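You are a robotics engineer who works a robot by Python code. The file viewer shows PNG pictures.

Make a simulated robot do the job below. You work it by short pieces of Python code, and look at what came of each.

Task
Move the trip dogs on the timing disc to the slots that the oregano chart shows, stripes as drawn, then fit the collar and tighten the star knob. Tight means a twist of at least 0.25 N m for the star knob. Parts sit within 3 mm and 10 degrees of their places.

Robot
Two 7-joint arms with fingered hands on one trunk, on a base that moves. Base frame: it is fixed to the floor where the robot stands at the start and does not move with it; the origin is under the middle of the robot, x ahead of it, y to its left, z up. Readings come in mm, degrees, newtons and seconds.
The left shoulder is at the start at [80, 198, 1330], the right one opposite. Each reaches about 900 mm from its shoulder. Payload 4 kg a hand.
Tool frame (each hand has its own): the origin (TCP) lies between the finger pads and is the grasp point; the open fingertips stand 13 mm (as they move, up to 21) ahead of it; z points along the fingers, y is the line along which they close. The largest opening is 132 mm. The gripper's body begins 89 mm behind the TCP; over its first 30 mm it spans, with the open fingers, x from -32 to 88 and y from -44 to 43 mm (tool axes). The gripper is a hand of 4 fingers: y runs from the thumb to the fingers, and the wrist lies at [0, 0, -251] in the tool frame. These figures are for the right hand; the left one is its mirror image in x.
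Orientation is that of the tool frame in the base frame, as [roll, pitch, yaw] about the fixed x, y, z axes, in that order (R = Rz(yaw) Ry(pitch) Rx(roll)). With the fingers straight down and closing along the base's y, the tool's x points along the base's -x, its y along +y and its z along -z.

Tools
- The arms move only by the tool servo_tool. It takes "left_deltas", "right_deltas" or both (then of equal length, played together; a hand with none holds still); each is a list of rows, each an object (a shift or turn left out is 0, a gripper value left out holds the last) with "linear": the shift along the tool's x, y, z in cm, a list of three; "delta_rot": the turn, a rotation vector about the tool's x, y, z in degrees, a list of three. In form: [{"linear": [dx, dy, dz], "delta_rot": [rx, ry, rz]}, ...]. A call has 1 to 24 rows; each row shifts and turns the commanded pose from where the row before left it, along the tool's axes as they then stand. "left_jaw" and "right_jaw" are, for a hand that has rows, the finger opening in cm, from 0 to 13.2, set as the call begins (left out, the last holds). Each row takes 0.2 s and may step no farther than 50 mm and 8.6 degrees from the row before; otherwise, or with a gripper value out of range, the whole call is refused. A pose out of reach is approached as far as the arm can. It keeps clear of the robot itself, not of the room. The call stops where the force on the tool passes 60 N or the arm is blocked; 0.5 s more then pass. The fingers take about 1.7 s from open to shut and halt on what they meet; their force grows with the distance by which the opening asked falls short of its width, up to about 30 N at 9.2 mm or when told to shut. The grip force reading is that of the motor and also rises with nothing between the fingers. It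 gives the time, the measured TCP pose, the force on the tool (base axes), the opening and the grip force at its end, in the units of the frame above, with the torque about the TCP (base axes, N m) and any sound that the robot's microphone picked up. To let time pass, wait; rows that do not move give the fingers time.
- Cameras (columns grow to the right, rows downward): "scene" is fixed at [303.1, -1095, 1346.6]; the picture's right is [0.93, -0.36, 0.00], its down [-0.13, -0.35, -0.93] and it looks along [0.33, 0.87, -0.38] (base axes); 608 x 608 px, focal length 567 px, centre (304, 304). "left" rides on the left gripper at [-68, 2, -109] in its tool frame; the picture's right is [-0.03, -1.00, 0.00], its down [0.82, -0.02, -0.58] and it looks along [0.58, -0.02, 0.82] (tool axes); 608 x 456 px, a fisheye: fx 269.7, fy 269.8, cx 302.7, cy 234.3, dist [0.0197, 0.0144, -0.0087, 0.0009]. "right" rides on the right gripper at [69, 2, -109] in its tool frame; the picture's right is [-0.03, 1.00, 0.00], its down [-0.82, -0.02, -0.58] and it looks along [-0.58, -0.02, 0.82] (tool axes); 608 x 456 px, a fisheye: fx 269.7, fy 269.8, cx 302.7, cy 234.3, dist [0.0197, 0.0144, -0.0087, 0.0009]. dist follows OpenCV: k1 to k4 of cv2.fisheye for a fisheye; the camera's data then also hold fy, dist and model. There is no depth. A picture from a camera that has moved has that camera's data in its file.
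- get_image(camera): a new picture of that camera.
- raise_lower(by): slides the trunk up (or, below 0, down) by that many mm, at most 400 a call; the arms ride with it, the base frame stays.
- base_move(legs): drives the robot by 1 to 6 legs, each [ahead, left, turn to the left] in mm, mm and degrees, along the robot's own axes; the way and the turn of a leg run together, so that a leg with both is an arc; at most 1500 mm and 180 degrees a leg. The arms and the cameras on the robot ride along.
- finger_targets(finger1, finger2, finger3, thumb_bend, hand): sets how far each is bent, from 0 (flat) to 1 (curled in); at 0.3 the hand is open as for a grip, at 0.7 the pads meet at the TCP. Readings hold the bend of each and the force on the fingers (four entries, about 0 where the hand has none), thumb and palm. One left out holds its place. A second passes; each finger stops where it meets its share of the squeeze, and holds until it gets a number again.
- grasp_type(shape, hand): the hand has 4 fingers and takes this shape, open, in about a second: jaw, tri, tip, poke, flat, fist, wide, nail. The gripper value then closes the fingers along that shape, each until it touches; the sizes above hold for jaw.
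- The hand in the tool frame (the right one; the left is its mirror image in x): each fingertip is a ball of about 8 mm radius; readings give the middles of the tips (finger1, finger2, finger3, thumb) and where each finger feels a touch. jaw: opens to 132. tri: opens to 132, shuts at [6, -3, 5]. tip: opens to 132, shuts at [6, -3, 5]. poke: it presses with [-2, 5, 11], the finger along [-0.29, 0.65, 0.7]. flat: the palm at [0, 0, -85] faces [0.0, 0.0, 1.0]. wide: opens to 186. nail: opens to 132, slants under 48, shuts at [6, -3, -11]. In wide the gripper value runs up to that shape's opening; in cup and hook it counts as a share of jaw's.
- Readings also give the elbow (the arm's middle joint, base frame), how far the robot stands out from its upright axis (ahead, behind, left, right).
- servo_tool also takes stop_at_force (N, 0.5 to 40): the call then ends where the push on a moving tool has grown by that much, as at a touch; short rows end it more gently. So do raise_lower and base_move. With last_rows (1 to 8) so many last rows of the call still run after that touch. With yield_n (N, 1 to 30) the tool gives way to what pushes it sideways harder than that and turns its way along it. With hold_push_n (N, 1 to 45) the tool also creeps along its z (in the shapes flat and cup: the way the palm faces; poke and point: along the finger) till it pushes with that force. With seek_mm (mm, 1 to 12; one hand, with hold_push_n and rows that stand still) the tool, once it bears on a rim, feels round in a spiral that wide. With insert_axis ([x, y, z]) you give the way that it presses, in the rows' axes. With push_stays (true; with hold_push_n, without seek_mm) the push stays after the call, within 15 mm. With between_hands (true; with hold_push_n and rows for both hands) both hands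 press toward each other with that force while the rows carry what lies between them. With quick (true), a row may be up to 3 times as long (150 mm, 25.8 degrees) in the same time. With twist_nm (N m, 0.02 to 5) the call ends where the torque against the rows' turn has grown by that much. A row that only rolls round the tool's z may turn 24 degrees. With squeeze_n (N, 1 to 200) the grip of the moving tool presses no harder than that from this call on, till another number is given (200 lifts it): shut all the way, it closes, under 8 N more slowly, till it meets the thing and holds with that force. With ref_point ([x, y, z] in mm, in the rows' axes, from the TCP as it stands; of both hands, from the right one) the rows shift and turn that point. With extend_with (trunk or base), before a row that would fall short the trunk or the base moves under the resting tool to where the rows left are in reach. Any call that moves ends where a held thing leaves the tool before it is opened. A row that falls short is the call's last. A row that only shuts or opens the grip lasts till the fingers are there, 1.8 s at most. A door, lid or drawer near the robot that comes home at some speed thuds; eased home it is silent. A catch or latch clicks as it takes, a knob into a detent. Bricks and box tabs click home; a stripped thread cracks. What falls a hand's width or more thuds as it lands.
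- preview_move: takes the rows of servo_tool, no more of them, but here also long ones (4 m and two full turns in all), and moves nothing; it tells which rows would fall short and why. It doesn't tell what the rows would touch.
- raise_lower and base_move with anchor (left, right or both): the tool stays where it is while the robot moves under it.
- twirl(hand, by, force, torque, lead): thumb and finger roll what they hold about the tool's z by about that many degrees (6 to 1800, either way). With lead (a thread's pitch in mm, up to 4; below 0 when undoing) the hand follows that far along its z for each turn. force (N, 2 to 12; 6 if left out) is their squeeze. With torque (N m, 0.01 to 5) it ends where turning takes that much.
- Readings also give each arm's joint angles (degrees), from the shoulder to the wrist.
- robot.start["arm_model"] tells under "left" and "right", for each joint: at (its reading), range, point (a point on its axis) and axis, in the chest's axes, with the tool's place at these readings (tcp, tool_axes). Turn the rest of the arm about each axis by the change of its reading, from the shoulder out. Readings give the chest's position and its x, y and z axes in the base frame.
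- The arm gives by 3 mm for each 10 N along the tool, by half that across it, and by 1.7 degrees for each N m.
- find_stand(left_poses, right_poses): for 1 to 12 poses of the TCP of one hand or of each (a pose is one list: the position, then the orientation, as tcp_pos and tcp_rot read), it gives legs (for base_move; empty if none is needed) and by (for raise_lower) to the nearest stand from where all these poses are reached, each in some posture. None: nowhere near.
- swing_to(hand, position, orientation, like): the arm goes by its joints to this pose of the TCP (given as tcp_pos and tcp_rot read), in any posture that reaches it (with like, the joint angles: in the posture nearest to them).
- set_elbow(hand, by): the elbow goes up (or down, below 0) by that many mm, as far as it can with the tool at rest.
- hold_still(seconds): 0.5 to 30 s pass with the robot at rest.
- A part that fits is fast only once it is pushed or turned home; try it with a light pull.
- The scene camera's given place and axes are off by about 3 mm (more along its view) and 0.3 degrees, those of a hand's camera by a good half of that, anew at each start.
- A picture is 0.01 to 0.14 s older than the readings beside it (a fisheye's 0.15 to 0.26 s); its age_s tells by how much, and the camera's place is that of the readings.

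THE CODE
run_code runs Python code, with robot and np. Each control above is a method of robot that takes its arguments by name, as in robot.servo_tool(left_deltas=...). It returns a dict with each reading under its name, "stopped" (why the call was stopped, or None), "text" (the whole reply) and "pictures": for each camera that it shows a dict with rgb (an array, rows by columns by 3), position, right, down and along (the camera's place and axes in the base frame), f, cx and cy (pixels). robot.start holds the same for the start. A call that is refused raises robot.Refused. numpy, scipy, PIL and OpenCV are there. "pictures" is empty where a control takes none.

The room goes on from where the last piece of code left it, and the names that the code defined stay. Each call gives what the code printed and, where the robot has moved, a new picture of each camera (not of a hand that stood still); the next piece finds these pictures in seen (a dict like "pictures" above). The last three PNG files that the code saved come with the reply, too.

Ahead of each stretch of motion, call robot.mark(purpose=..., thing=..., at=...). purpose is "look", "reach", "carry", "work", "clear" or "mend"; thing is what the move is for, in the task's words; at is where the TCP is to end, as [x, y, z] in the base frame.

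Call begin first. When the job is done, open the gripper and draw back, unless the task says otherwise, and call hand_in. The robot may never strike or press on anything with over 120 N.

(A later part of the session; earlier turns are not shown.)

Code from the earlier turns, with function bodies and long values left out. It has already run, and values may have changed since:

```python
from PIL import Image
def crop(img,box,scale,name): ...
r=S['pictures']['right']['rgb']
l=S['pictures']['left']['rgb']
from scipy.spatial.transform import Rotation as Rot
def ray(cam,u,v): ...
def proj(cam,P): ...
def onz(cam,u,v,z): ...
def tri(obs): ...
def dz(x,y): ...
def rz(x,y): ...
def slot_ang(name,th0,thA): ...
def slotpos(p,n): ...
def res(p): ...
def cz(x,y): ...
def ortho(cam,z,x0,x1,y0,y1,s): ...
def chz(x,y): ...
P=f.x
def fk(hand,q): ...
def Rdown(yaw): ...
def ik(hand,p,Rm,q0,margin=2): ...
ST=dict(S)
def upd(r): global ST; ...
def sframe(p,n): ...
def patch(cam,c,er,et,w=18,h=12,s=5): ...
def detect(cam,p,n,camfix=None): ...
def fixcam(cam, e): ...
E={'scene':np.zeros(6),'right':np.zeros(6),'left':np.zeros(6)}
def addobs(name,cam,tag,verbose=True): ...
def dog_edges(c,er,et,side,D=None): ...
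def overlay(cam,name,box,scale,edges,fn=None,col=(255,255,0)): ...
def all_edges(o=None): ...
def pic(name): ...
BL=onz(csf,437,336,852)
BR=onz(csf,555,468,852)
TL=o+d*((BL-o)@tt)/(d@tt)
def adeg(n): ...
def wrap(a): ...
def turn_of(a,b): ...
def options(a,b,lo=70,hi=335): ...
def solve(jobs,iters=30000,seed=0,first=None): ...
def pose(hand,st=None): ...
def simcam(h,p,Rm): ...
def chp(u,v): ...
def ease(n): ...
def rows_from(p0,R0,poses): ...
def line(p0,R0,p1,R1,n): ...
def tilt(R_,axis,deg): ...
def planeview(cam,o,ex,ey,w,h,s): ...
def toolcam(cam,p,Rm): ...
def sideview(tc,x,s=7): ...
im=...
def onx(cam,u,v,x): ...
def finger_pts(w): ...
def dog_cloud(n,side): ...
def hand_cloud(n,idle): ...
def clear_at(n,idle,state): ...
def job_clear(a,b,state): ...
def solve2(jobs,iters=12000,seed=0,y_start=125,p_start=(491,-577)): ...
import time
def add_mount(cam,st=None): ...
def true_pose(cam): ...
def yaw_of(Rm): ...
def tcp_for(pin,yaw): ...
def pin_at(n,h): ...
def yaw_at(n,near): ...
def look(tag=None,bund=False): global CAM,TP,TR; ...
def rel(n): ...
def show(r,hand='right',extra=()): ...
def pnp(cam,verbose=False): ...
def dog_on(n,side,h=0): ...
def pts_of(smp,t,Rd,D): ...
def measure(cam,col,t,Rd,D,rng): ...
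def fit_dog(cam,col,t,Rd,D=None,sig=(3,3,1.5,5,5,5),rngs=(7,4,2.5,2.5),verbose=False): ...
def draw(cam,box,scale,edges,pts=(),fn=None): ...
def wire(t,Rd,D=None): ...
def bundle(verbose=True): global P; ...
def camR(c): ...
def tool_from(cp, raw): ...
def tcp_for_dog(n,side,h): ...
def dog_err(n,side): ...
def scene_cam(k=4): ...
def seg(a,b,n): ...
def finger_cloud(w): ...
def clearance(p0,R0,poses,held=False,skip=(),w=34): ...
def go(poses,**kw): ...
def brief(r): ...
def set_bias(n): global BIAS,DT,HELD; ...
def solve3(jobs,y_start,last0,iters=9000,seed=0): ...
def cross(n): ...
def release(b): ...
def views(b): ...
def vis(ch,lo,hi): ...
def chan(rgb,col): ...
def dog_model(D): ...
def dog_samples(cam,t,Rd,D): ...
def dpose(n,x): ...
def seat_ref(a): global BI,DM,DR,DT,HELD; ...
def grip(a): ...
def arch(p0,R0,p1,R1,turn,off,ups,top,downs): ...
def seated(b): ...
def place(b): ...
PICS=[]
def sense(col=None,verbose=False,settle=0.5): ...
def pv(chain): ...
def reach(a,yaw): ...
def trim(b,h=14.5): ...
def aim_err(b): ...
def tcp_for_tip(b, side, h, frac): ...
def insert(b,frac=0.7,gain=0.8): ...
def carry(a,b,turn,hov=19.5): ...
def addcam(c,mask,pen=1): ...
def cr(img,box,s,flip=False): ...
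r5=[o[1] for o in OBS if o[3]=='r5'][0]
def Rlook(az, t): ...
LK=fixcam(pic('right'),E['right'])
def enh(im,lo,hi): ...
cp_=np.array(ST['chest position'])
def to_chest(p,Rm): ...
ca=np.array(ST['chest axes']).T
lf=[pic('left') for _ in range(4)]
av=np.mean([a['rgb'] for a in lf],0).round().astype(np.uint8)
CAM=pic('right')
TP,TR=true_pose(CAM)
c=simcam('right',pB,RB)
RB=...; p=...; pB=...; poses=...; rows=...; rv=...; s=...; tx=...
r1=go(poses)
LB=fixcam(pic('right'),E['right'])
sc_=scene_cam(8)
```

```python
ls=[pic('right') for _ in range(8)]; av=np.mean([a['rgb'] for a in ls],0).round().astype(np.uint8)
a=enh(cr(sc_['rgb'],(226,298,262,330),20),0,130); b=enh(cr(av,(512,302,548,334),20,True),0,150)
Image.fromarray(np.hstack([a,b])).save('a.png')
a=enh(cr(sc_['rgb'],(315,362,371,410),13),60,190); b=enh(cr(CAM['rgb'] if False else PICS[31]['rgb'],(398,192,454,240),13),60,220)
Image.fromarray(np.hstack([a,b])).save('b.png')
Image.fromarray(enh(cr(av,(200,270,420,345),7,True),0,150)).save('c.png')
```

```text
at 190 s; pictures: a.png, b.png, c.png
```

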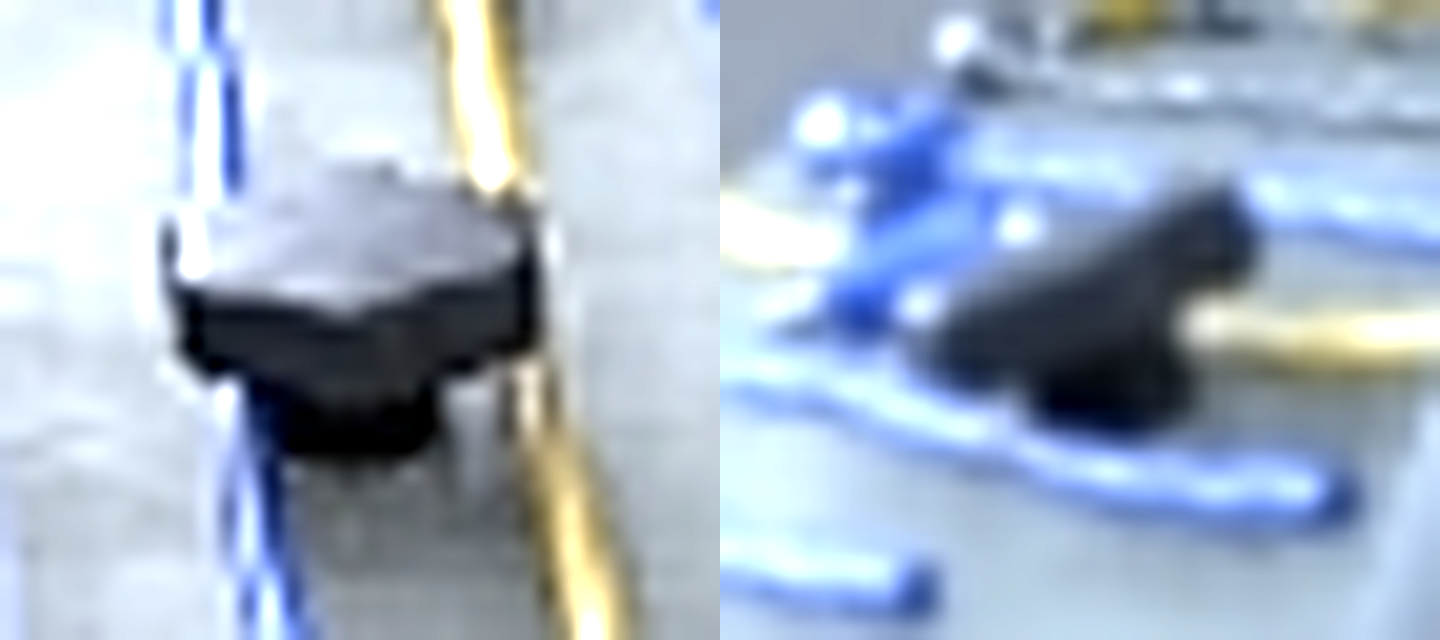

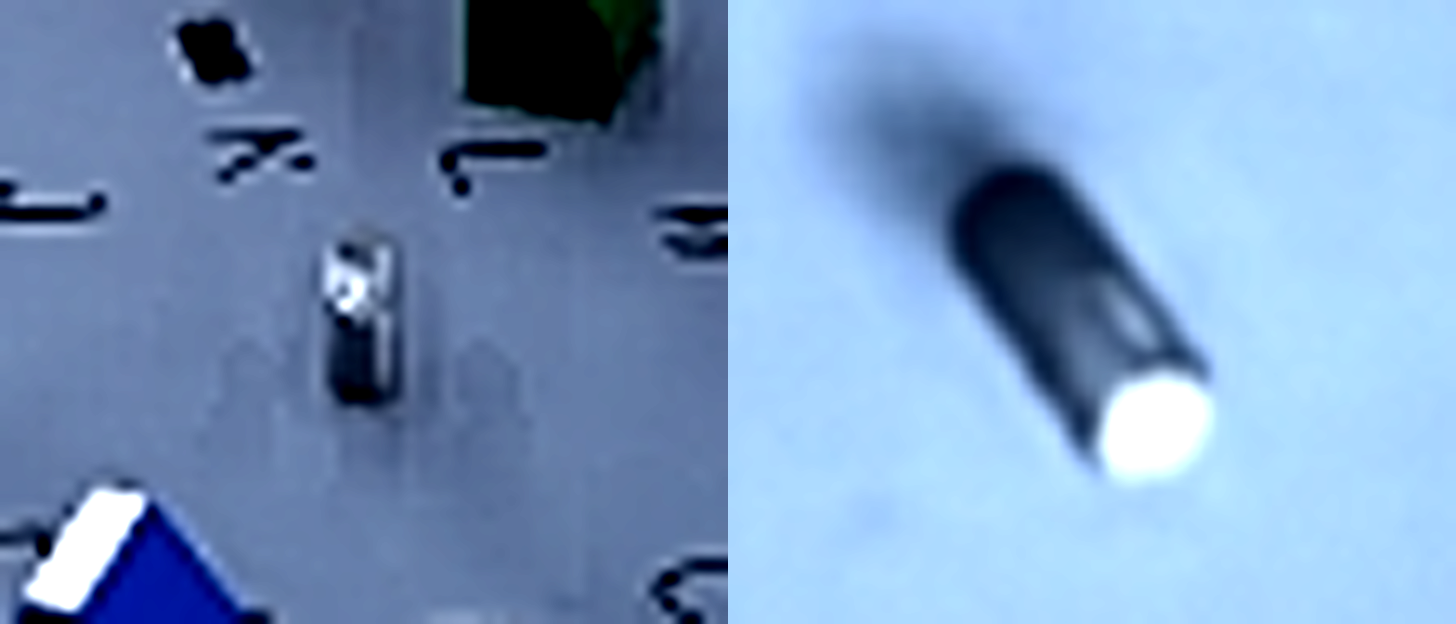

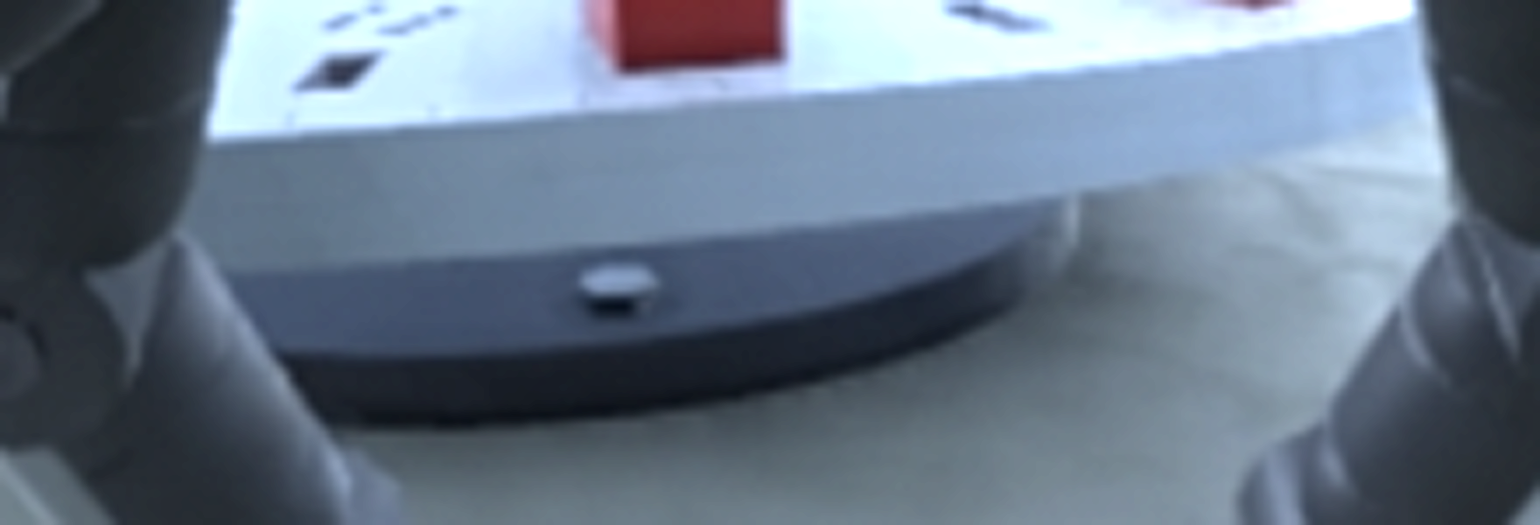

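```python
th=np.radians(-11.5); EN=np.array([np.cos(th),np.sin(th),0]); ET=np.array([-np.sin(th),np.cos(th),0])
def nt(p): p=np.asarray(p,float); return np.array([p@EN,p@ET,p[2]])
def xyz(n,t,z): return n*EN+t*ET+np.array([0,0,z])
def on_t(cam,u,v,t):
    o,d=ray(cam,u,v); return nt(o+d*(t-o@ET)/(d@ET))
def on_n(cam,u,v,n):
    o,d=ray(cam,u,v); return nt(o+d*(n-o@EN)/(d@EN))
print('disc',nt(P[:3]),'chart',nt(BL),nt(BR),nt(TL),'shoulder R',nt(cp_+ca@[78,-196,0]),'L',nt(cp_+ca@[78,199,0]))
for nm,uv in dict(panel_foot_R=(405,344),panel_foot_L=(338,255),gusset_foot=(409,334),gusset_foot2=(439,332),table_left_front=(192,262),back_edge1=(450,270),back_edge2=(469,285)).items(): print(nm,nt(onz(sc_,*uv,850)))
tg=nt(onz(sc_,409,334,850))[1]
for uv in((421,172),(437,228),(457,304)): print('gusset',on_t(sc_,*uv,tg))
npn=nt(onz(sc_,405,344,850))[0]
for uv in((343,24),(420,0),(428,5)): print('panel top',on_n(sc_,*uv,npn))
Image.fromarray(enh(cr(av,(0,0,608,456),2.5),0,200)).save('a.png')
Image.fromarray(enh(cr(sc_['rgb'],(380,0,608,350),4),0,200)).save('b.png')
```

```text
disc [ 686.6 -304.2  915.6] chart [953.  -17.6 852. ] [ 952.1 -444.6  852. ] [1104.9  -18.  1111. ] shoulder R [ 225.2 -360.1 1425.9] L [ 221.4   34.9 1426.3]
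panel_foot_R [877.3 -37.7 850. ]
panel_foot_L [877.1 576.7 850. ]
gusset_foot [900.9   6.3 850. ]
gusset_foot2 [966.    5.5 850. ]
table_left_front [447.9 579.3 850. ]
back_edge1 [1150.8  387.8  850. ]
back_edge2 [1150.6  265.4  850. ]
gusset [ 900.6    6.3 1181.1]
gusset [ 941.6    6.3 1073.1]
gusset [999.7   6.3 910.5]
panel top [ 877.3  579.2 1470.9]
panel top [ 877.3    8.9 1463.9]
panel top [ 877.3  -30.4 1452.5]
at 190 s; pictures: a.png, b.png
```

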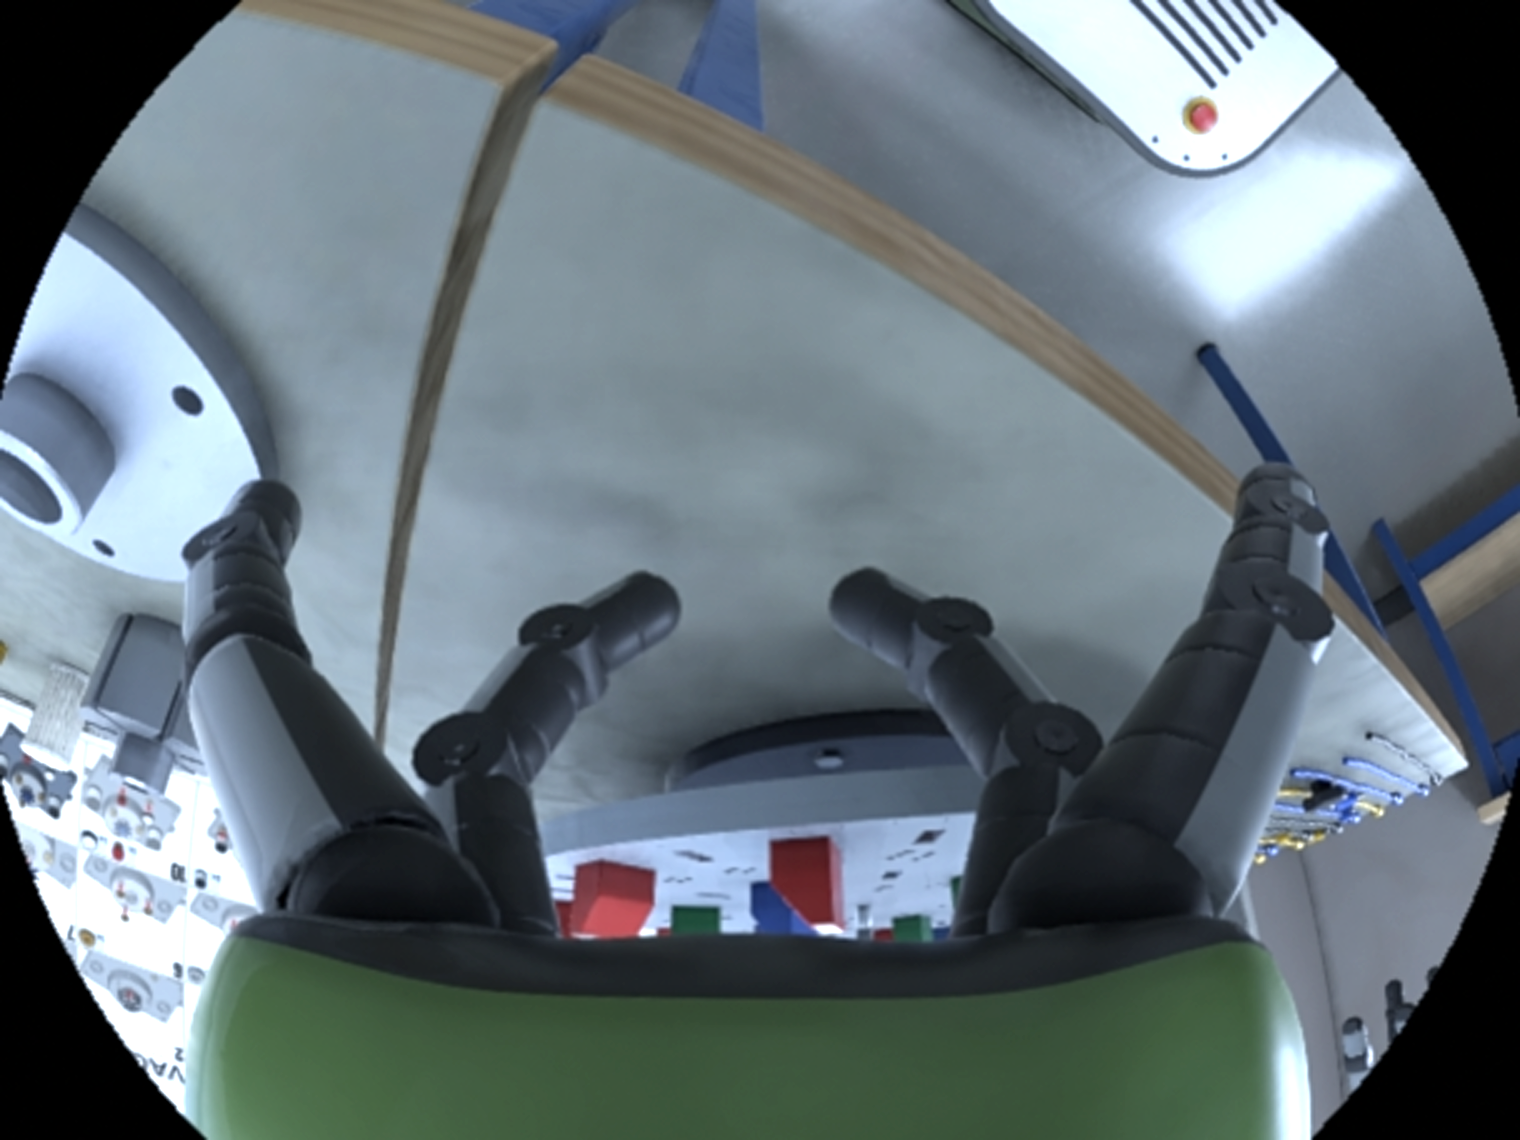

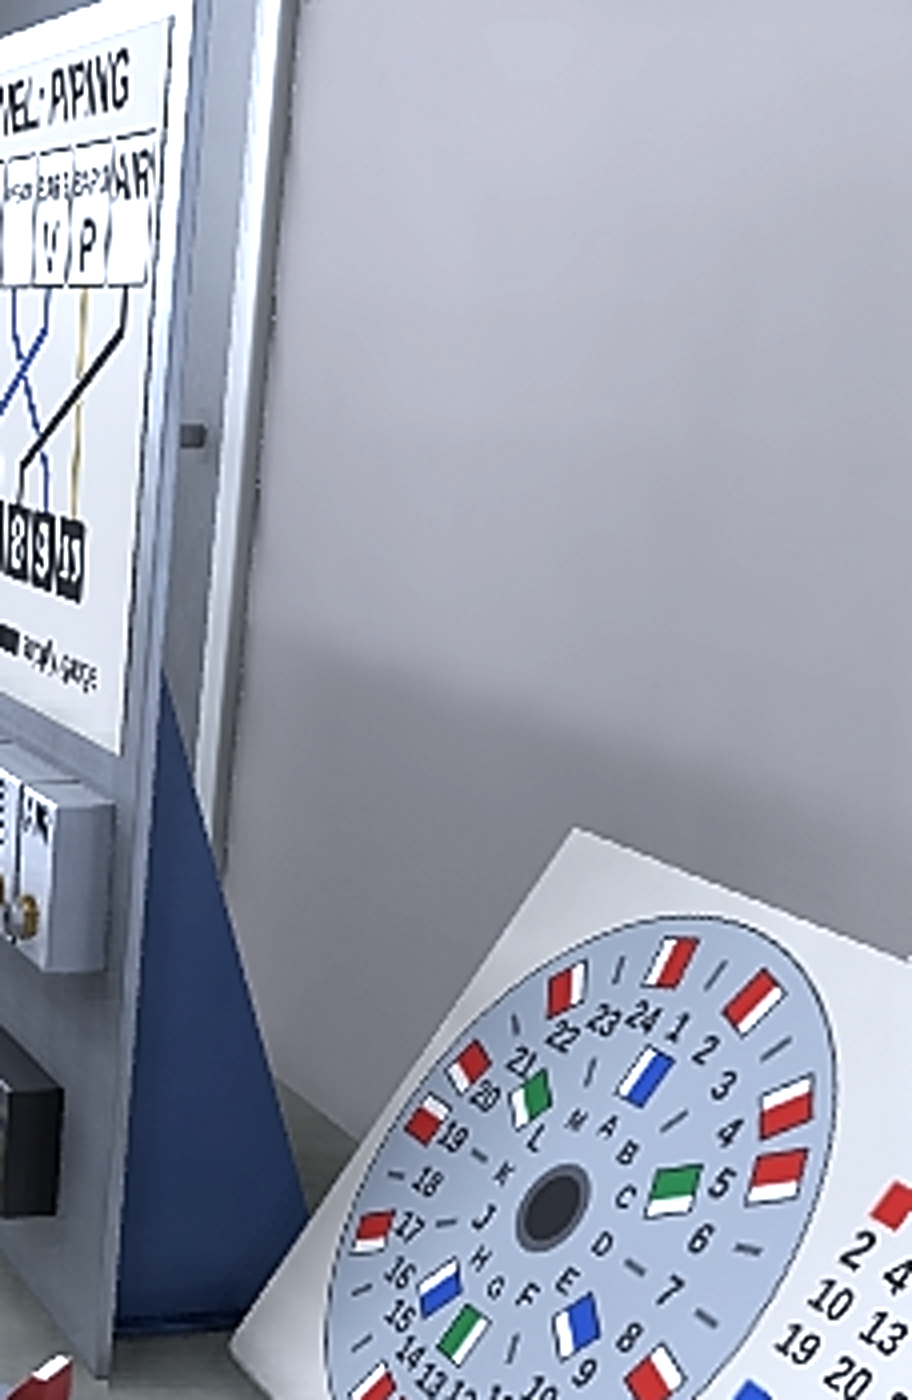

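```python
CAM=pic('right'); TP,TR=true_pose(CAM)
RC=Rlook(348.5,50); wr=xyz(815,-200,1375); pC=wr+251*RC[:,2]
c=simcam('right',pC,RC); print('tcp',nt(pC),'cam',nt(c['position']),[proj(c,xyz(*q)).round().tolist() for q in((950,100,850),(950,500,850),(1120,100,850),(1120,500,850))])
def path_C(N=23):
    out=[]; 
    for s in ease(N):
        az=200+148.5*s; tl=-20+70*s
        Rm=Rlook(az,tl); a=nt(TP); b=nt(pC)
        w0=nt(TP-251*TR[:,2]); w1=nt(wr)
        w=w0+(w1-w0)*np.array([s**1.25,s**1.1,1-(1-s)**1.9])
        out.append((xyz(*w)+251*Rm[:,2],Rm))
    return out
poses=path_C(); rows=rows_from(TP,TR,poses); print(max(np.linalg.norm(r['linear']) for r in rows),max(np.linalg.norm(r['delta_rot']) for r in rows),clearance(TP,TR,poses))
for p,Rm in poses[1::3]+poses[-1:]: print(nt(p),'cam',nt(p+Rm@[80,0,-109]),'tips',nt(p+Rm@[18,102,-12]),nt(p+Rm@[18,-98,-12]))
print(robot.preview_move(right_deltas=rows)['text'])
```

```text
tcp [1007.3 -200.  1213.7] cam [ 965.6 -200.4 1336.2] [[156.0, 308.0], [39.0, 293.0], [162.0, 225.0], [47.0, 230.0]]
5.034624730240885 7.427796115159534 (42.2, 99.0)
[ 491.4 -454.   907.1] cam [ 412.8 -524.5  991.5] tips [ 408.  -391.8  914. ] [ 541.6 -540.6  914. ]
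[ 493.8 -437.7  958. ] cam [ 451.6 -517.4 1058.7] tips [ 394.8 -406.8  968.2] [ 571.5 -500.4  968.2]
[ 527.4 -435.  1007.5] cam [ 517.6 -506.7 1121.7] tips [ 424.  -438.2 1020.7] [ 622.2 -465.2 1020.7]
[ 594.6 -432.  1055.4] cam [ 605.8 -483.3 1179.9] tips [ 498.1 -468.2 1071.2] [ 693.4 -425.3 1071.2]
[ 690.9 -413.3 1101.2] cam [ 707.7 -439.6 1232.7] tips [ 611.4 -478.2 1119.2] [ 779.9 -370.6 1119.2]
[ 804.9 -367.2 1144.4] cam [ 812.1 -372.8 1279.3] tips [ 750.1 -453.7 1164.1] [ 871.3 -294.6 1164.1]
[ 920.4 -289.1 1184. ] cam [ 907.7 -285.2 1318.5] tips [ 895.5 -388.1 1204.9] [ 954.4 -197.  1204.9]
[1007.3 -200.  1213.7] cam [ 975.2 -200.  1345. ] tips [1009.7 -302.  1235.2] [1009.7 -102.  1235.2]
[1007.3 -200.  1213.7] cam [ 975.2 -200.  1345. ] tips [1009.7 -302.  1235.2] [1009.7 -102.  1235.2]
every row is in reach
right fingertips at the last pose, as now bent (base frame): [[929.0, -500.0, 1235.0], [935.0, -420.0, 1196.0], [946.0, -373.0, 1196.0], [970.0, -303.0, 1234.0]]
at 190 s; pictures: scene
```

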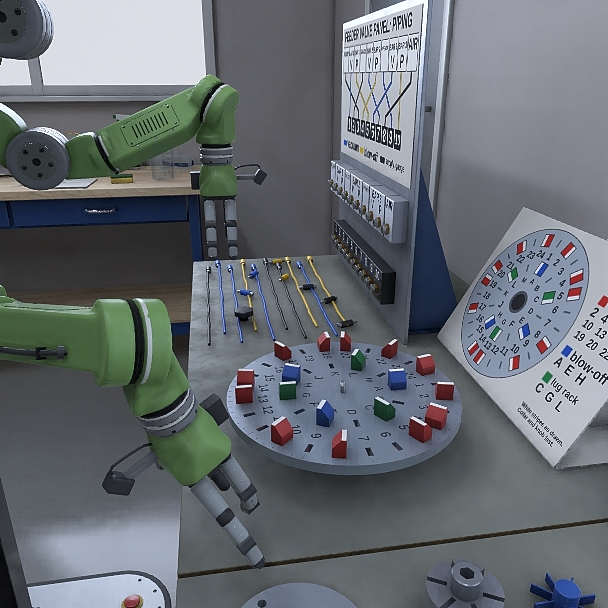

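```python
import inspect
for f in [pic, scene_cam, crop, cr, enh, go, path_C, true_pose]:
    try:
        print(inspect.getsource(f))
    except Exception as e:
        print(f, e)
from PIL import Image
s=robot.get_image('scene')
print(s.keys())
im=s['pictures']['scene']['rgb']
Image.fromarray(im).resize((1216,1216),Image.LANCZOS).save('scene_now.png')
l=robot.get_image('left')['pictures']['left']['rgb']
Image.fromarray(l).resize((1216,912),Image.LANCZOS).save('left_now.png')
r=robot.get_image('right')['pictures']['right']['rgb']
Image.fromarray(r).resize((1216,912),Image.LANCZOS).save('right_now.png')
```

```text
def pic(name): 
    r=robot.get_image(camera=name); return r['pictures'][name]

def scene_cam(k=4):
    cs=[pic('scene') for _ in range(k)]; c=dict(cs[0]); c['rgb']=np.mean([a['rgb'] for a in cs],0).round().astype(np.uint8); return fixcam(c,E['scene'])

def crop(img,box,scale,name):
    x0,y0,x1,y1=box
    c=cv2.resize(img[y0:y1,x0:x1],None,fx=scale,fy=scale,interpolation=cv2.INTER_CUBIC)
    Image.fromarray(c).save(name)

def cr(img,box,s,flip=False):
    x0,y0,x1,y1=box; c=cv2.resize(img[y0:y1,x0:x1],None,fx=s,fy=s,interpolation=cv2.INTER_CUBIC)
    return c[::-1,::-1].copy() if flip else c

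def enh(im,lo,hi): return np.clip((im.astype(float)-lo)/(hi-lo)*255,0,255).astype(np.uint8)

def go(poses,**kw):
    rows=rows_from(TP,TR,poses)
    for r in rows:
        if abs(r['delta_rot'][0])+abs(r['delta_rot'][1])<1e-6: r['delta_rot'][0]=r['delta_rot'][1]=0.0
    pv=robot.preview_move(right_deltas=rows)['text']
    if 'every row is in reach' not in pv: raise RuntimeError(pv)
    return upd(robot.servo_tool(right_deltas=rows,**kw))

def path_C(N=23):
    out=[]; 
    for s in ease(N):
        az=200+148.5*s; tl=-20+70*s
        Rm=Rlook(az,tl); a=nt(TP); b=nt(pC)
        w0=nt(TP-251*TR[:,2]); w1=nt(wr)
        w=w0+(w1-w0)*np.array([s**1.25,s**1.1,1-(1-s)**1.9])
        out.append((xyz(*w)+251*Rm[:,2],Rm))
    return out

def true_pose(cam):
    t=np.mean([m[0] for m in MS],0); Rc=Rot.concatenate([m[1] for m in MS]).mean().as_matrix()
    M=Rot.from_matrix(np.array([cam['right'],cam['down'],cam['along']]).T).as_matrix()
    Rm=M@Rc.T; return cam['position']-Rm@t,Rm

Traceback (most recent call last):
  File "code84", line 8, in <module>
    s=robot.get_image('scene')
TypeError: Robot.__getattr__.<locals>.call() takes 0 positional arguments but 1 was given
at 190 s; pictures: none, as the robot has not moved
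```

```python
sc=scene_cam(8)
Image.fromarray(sc['rgb']).resize((1216,1216),Image.LANCZOS).save('scene_now.png')
l=pic('left')['rgb']
Image.fromarray(l).resize((1216,912),Image.LANCZOS).save('left_now.png')
r=pic('right')['rgb']
Image.fromarray(r).resize((1216,912),Image.LANCZOS).save('right_now.png')
print([k for k in PICS])
```

```text
[0, 0, 0],
        [0, 0, 0],
        ...,
        [1, 0, 0],
        [0, 0, 0],
        [2, 0, 1]],

       [[1, 1, 0],
        [1, 0, 0],
        [2, 0, 0],
        ...,
        [0, 0, 0],
        [2, 1, 0],
        [2, 0, 0]]], shape=(456, 608, 3), dtype=uint8)}, {'position': array([ 481.4, -324.4, 1066.2]), 'right': array([-0.3,  1. ,  0. ]), 'down': array([0.8, 0.2, 0.6]), 'along': array([ 0.5,  0.2, -0.8]), 'f': 269.7, 'cx': 302.7, 'cy': 234.3, 'fy': 269.8, 'dist': array([ 0.,  0., -0.,  0.]), 'model': 'fisheye', 'age_s': 0.184, 'rgb': array([[[0, 0, 0],
        [0, 0, 1],
        [0, 0, 1],
        ...,
        [0, 0, 0],
        [1, 1, 1],
        [1, 1, 0]],

       [[0, 0, 0],
        [0, 0, 0],
        [0, 0, 0],
        ...,
        [0, 0, 0],
        [0, 1, 0],
        [1, 1, 0]],

       [[0, 0, 0],
        [1, 1, 1],
        [1, 1, 1],
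        ...,
        [0, 1, 0],
        [0, 0, 0],
        [0, 0, 0]],

       ...,

       [[0, 0, 0],
        [0, 0, 0],
        [0, 0, 0],
        ...,
        [0, 0, 0],
        [0, 0, 0],
        [0, 0, 0]],

       [[1, 0, 0],
        [0, 0, 0],
        [0, 0, 0],
        ...,
        [0, 0, 0],
        [0, 0, 0],
        [0, 0, 0]],

       [[1, 1, 0],
        [0, 1, 0],
        [0, 0, 0],
        ...,
        [0, 0, 0],
        [1, 0, 1],
        [0, 0, 1]]], shape=(456, 608, 3), dtype=uint8)}, {'position': array([ 517.6, -292.8, 1048.8]), 'right': array([-0.,  1.,  0.]), 'down': array([0.8, 0. , 0.6]), 'along': array([ 0.6,  0. , -0.8]), 'f': 269.7, 'cx': 302.7, 'cy': 234.3, 'fy': 269.8, 'dist': array([ 0.,  0., -0.,  0.]), 'model': 'fisheye', 'age_s': 0.188, 'rgb': array([[[0, 1, 0],
        [1, 0, 0],
        [2, 0, 1],
        ...,
        [0, 0, 0],
        [1, 1, 0],
        [0, 1, 0]],

       [[0, 1, 0],
        [0, 0, 0],
        [0, 0, 0],
        ...,
        [0, 0, 0],
        [1, 1, 1],
        [1, 1, 1]],

       [[0, 1, 0],
        [0, 0, 1],
        [1, 1, 1],
        ...,
        [0, 0, 0],
        [0, 0, 0],
        [0, 0, 0]],

       ...,

       [[1, 0, 1],
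        [1, 1, 2],
        [0, 0, 0],
        ...,
        [0, 0, 0],
        [0, 0, 1],
        [0, 0, 0]],

       [[0, 0, 0],
        [1, 0, 1],
        [0, 0, 0],
        ...,
        [0, 0, 0],
        [0, 0, 0],
        [1, 0, 0]],

       [[1, 0, 0],
        [0, 0, 0],
        [0, 0, 0],
        ...,
        [1, 1, 1],
        [0, 0, 0],
        [1, 0, 0]]], shape=(456, 608, 3), dtype=uint8)}, {'position': array([ 555.8, -272.4, 1067.5]), 'right': array([0.2, 1. , 0. ]), 'down': array([ 0.8, -0.2,  0.6]), 'along': array([ 0.6, -0.1, -0.8]), 'f': 269.7, 'cx': 302.7, 'cy': 234.3, 'fy': 269.8, 'dist': array([ 0.,  0., -0.,  0.]), 'model': 'fisheye', 'age_s': 0.178, 'rgb': array([[[0, 0, 0],
        [0, 0, 0],
        [1, 0, 0],
        ...,
        [0, 0, 0],
        [0, 0, 0],
        [0, 0, 0]],

       [[0, 0, 0],
        [0, 0, 0],
        [1, 0, 0],
        ...,
        [0, 1, 0],
        [0, 0, 0],
        [0, 0, 0]],

       [[0, 0, 0],
        [0, 0, 0],
        [1, 1, 0],
        ...,
        [1, 1, 1],
        [0, 0, 0],
        [0, 0, 0]],

       ...,

       [[0, 0, 0],
        [1, 1, 2],
        [0, 0, 0],
        ...,
        [2, 0, 0],
        [1, 0, 0],
        [0, 0, 0]],

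       [[0, 0, 1],
        [0, 0, 1],
        [0, 0, 0],
        ...,
        [0, 0, 0],
        [1, 0, 1],
        [0, 0, 0]],

       [[0, 0, 0],
        [0, 0, 1],
        [0, 0, 0],
        ...,
        [0, 1, 1],
        [0, 1, 2],
        [0, 0, 1]]], shape=(456, 608, 3), dtype=uint8)}, {'position': array([ 542.6, -336.5, 1048.5]), 'right': array([0.2, 1. , 0. ]), 'down': array([ 0.8, -0.2,  0.6]), 'along': array([ 0.6, -0.1, -0.8]), 'f': 269.7, 'cx': 302.7, 'cy': 234.3, 'fy': 269.8, 'dist': array([ 0.,  0., -0.,  0.]), 'model': 'fisheye', 'age_s': 0.179, 'rgb': array([[[2, 1, 2],
        [1, 1, 1],
        [0, 0, 0],
        ...,
        [0, 0, 0],
        [0, 0, 0],
        [0, 0, 0]],

       [[1, 0, 1],
        [0, 0, 0],
        [0, 0, 0],
        ...,
        [0, 0, 0],
        [1, 0, 0],
        [0, 0, 0]],

       [[1, 0, 2],
        [0, 0, 1],
        [0, 0, 0],
        ...,
        [0, 0, 0],
        [0, 0, 0],
        [1, 0, 1]],

       ...,

       [[0, 0, 0],
        [0, 0, 0],
        [1, 1, 1],
        ...,
        [0, 0, 1],
        [1, 1, 1],
        [0, 0, 0]],

       [[0, 0, 0],
        [0, 0, 0],
        [0, 0, 0],
        ...,
        [0, 0, 1],
        [0, 0, 0],
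        [1, 1, 1]],

       [[0, 0, 0],
        [1, 0, 0],
        [1, 0, 0],
        ...,
        [0, 0, 1],
        [0, 0, 0],
        [1, 0, 1]]], shape=(456, 608, 3), dtype=uint8)}, {'position': array([ 673.2, -538.4, 1068.1]), 'right': array([-1. ,  0.2,  0. ]), 'down': array([0.2, 0.8, 0.6]), 'along': array([ 0.1,  0.6, -0.8]), 'f': 269.7, 'cx': 302.7, 'cy': 234.3, 'fy': 269.8, 'dist': array([ 0.,  0., -0.,  0.]), 'model': 'fisheye', 'age_s': 0.178, 'rgb': array([[[0, 2, 1],
        [0, 0, 0],
        [0, 0, 0],
        ...,
        [0, 1, 0],
        [0, 0, 0],
        [2, 1, 1]],

       [[0, 0, 0],
        [1, 1, 2],
        [1, 0, 1],
        ...,
        [0, 0, 0],
        [0, 0, 0],
        [0, 0, 0]],

       [[0, 0, 1],
        [0, 0, 0],
        [1, 0, 1],
        ...,
        [0, 0, 0],
        [0, 0, 0],
        [0, 0, 0]],

       ...,

       [[0, 1, 1],
        [0, 0, 0],
        [0, 0, 0],
        ...,
        [1, 1, 1],
        [0, 0, 0],
        [0, 0, 0]],

       [[0, 0, 0],
        [0, 0, 0],
        [0, 0, 0],
        ...,
        [0, 0, 0],
        [0, 0, 0],
        [0, 0, 0]],

       [[0, 0, 0],
        [0, 0, 0],
        [1, 1, 1],
        ...,
        [0, 0, 0],
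        [0, 0, 0],
        [0, 1, 0]]], shape=(456, 608, 3), dtype=uint8)}, {'position': array([ 614.1, -553.5, 1051.6]), 'right': array([-0.7,  0.7,  0. ]), 'down': array([0.6, 0.6, 0.6]), 'along': array([ 0.4,  0.4, -0.8]), 'f': 269.7, 'cx': 302.7, 'cy': 234.3, 'fy': 269.8, 'dist': array([ 0.,  0., -0.,  0.]), 'model': 'fisheye', 'age_s': 0.178, 'rgb': array([[[0, 0, 1],
        [0, 0, 1],
        [0, 0, 1],
        ...,
        [1, 0, 0],
        [1, 1, 1],
        [0, 0, 0]],

       [[0, 0, 1],
        [0, 0, 1],
        [0, 0, 0],
        ...,
        [0, 0, 0],
        [0, 0, 0],
        [0, 0, 0]],

       [[0, 0, 0],
        [1, 0, 2],
        [1, 1, 1],
        ...,
        [1, 0, 1],
        [1, 0, 1],
        [0, 0, 0]],

       ...,

       [[0, 0, 0],
        [0, 0, 0],
        [0, 0, 0],
        ...,
        [1, 0, 1],
        [1, 1, 0],
        [3, 2, 2]],

       [[0, 0, 0],
        [0, 1, 2],
        [0, 0, 1],
        ...,
        [0, 0, 0],
        [1, 0, 0],
        [0, 0, 0]],

       [[0, 0, 0],
        [0, 0, 0],
        [0, 0, 0],
        ...,
        [0, 0, 0],
        [2, 2, 2],
        [1, 1, 0]]], shape=(456, 608, 3), dtype=uint8)}, {'position': array([ 730.3, -433.8, 1068.4]), 'right': array([-0.7, -0.7, -0. ]), 'down': array([-0.6,  0.6,  0.6]), 'along': array([-0.4,  0.4, -0.8]), 'f': 269.7, 'cx': 302.7, 'cy': 234.3, 'fy': 269.8, 'dist': array([ 0.,  0., -0.,  0.]), 'model': 'fisheye', 'age_s': 0.176, 'rgb': array([[[1, 1, 0],
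        [0, 1, 1],
        [0, 0, 0],
        ...,
        [0, 0, 0],
        [0, 0, 0],
        [0, 2, 0]],

       [[1, 1, 0],
        [0, 0, 0],
        [0, 1, 1],
        ...,
        [0, 0, 0],
        [0, 1, 0],
        [0, 1, 0]],

       [[0, 0, 0],
        [0, 1, 0],
        [0, 1, 1],
        ...,
        [1, 1, 1],
        [0, 0, 0],
        [0, 0, 0]],

       ...,

       [[0, 0, 1],
        [0, 0, 0],
        [1, 1, 1],
        ...,
        [0, 0, 0],
        [0, 0, 0],
        [0, 0, 0]],

       [[0, 0, 0],
        [0, 0, 0],
        [0, 0, 0],
        ...,
        [0, 0, 0],
        [1, 1, 0],
        [0, 0, 0]],

       [[0, 0, 0],
        [1, 1, 1],
        [0, 0, 0],
        ...,
        [0, 1, 0],
        [0, 1, 0],
        [0, 0, 0]]], shape=(456, 608, 3), dtype=uint8)}]
at 190 s; pictures: scene_now.png, left_now.png, right_now.png
```

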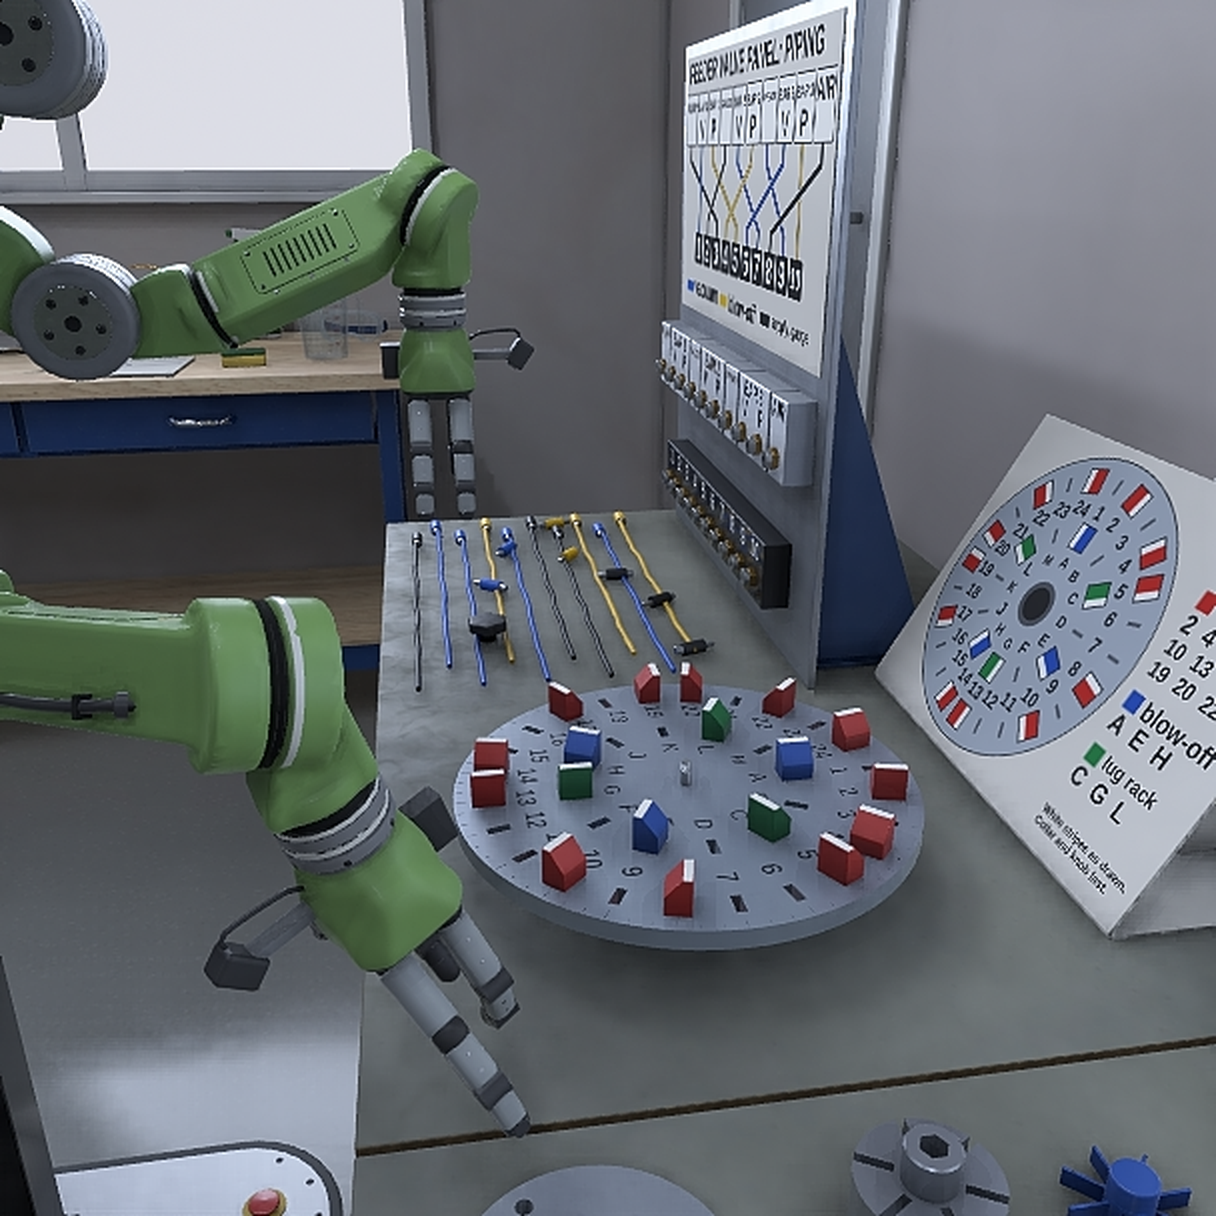

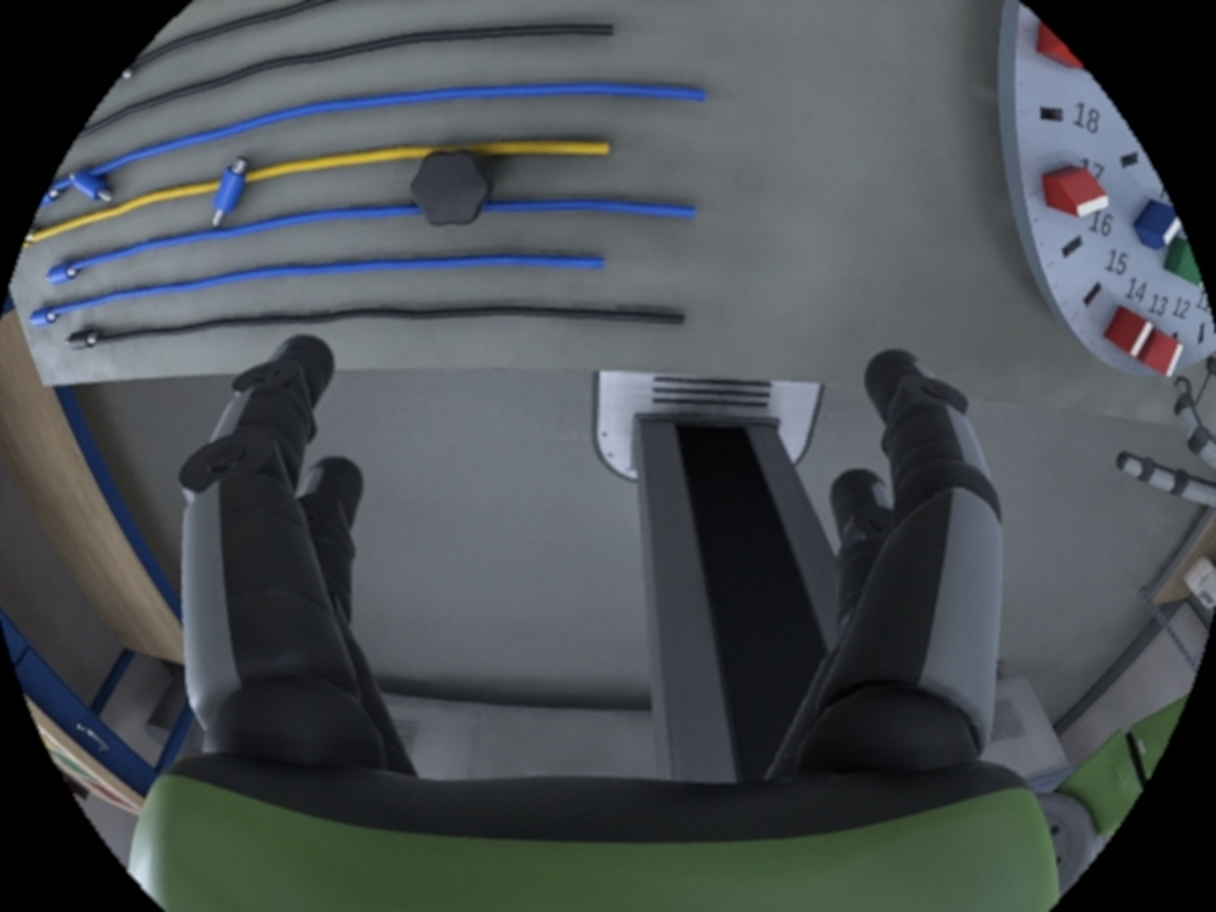

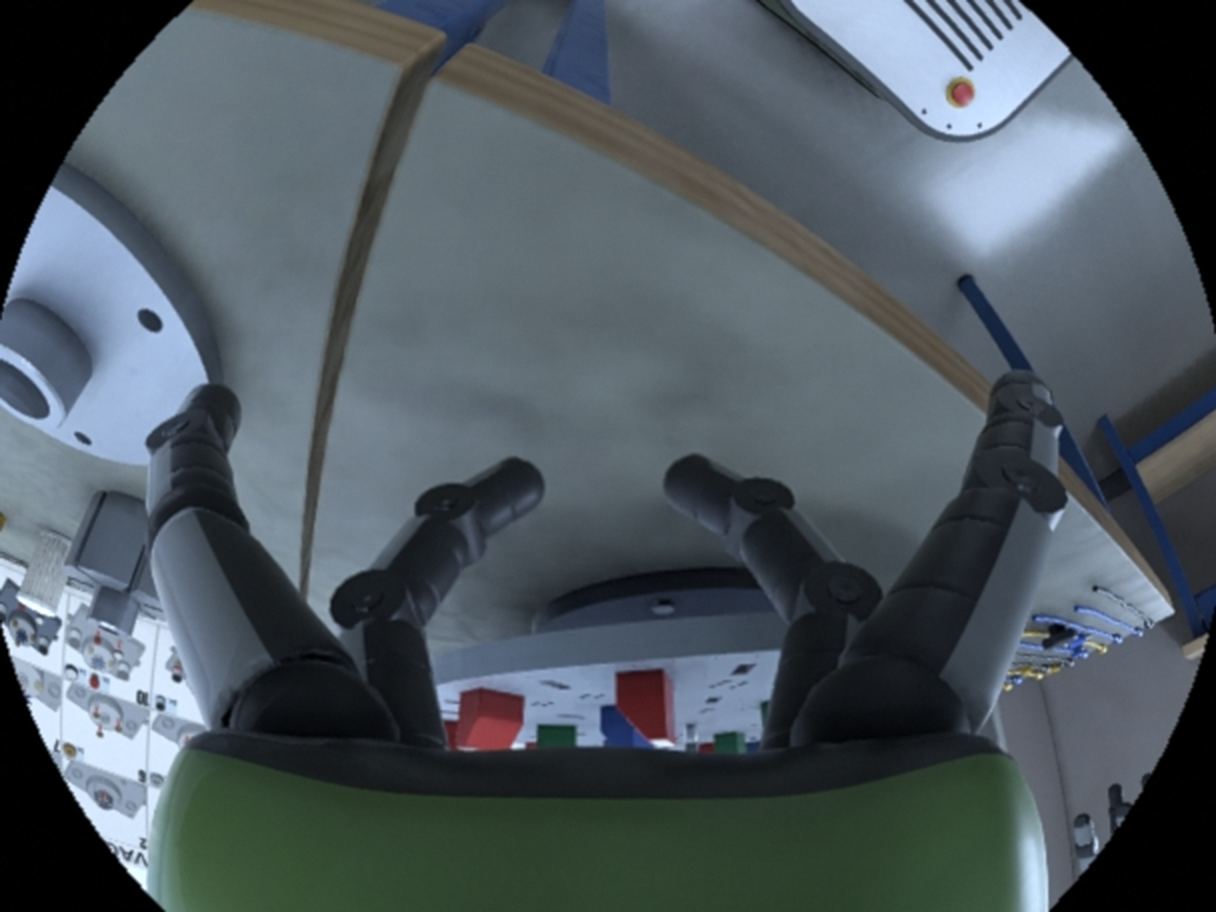

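```python
Image.fromarray(LK['rgb']).resize((1520,1140),Image.LANCZOS).save('a.png')
Image.fromarray(r5['rgb']).resize((1520,1140),Image.LANCZOS).save('b.png')
crop(sc['rgb'],(200,500,608,608),4,'c.png')
```

```text
at 190 s; pictures: a.png, b.png, c.png
```

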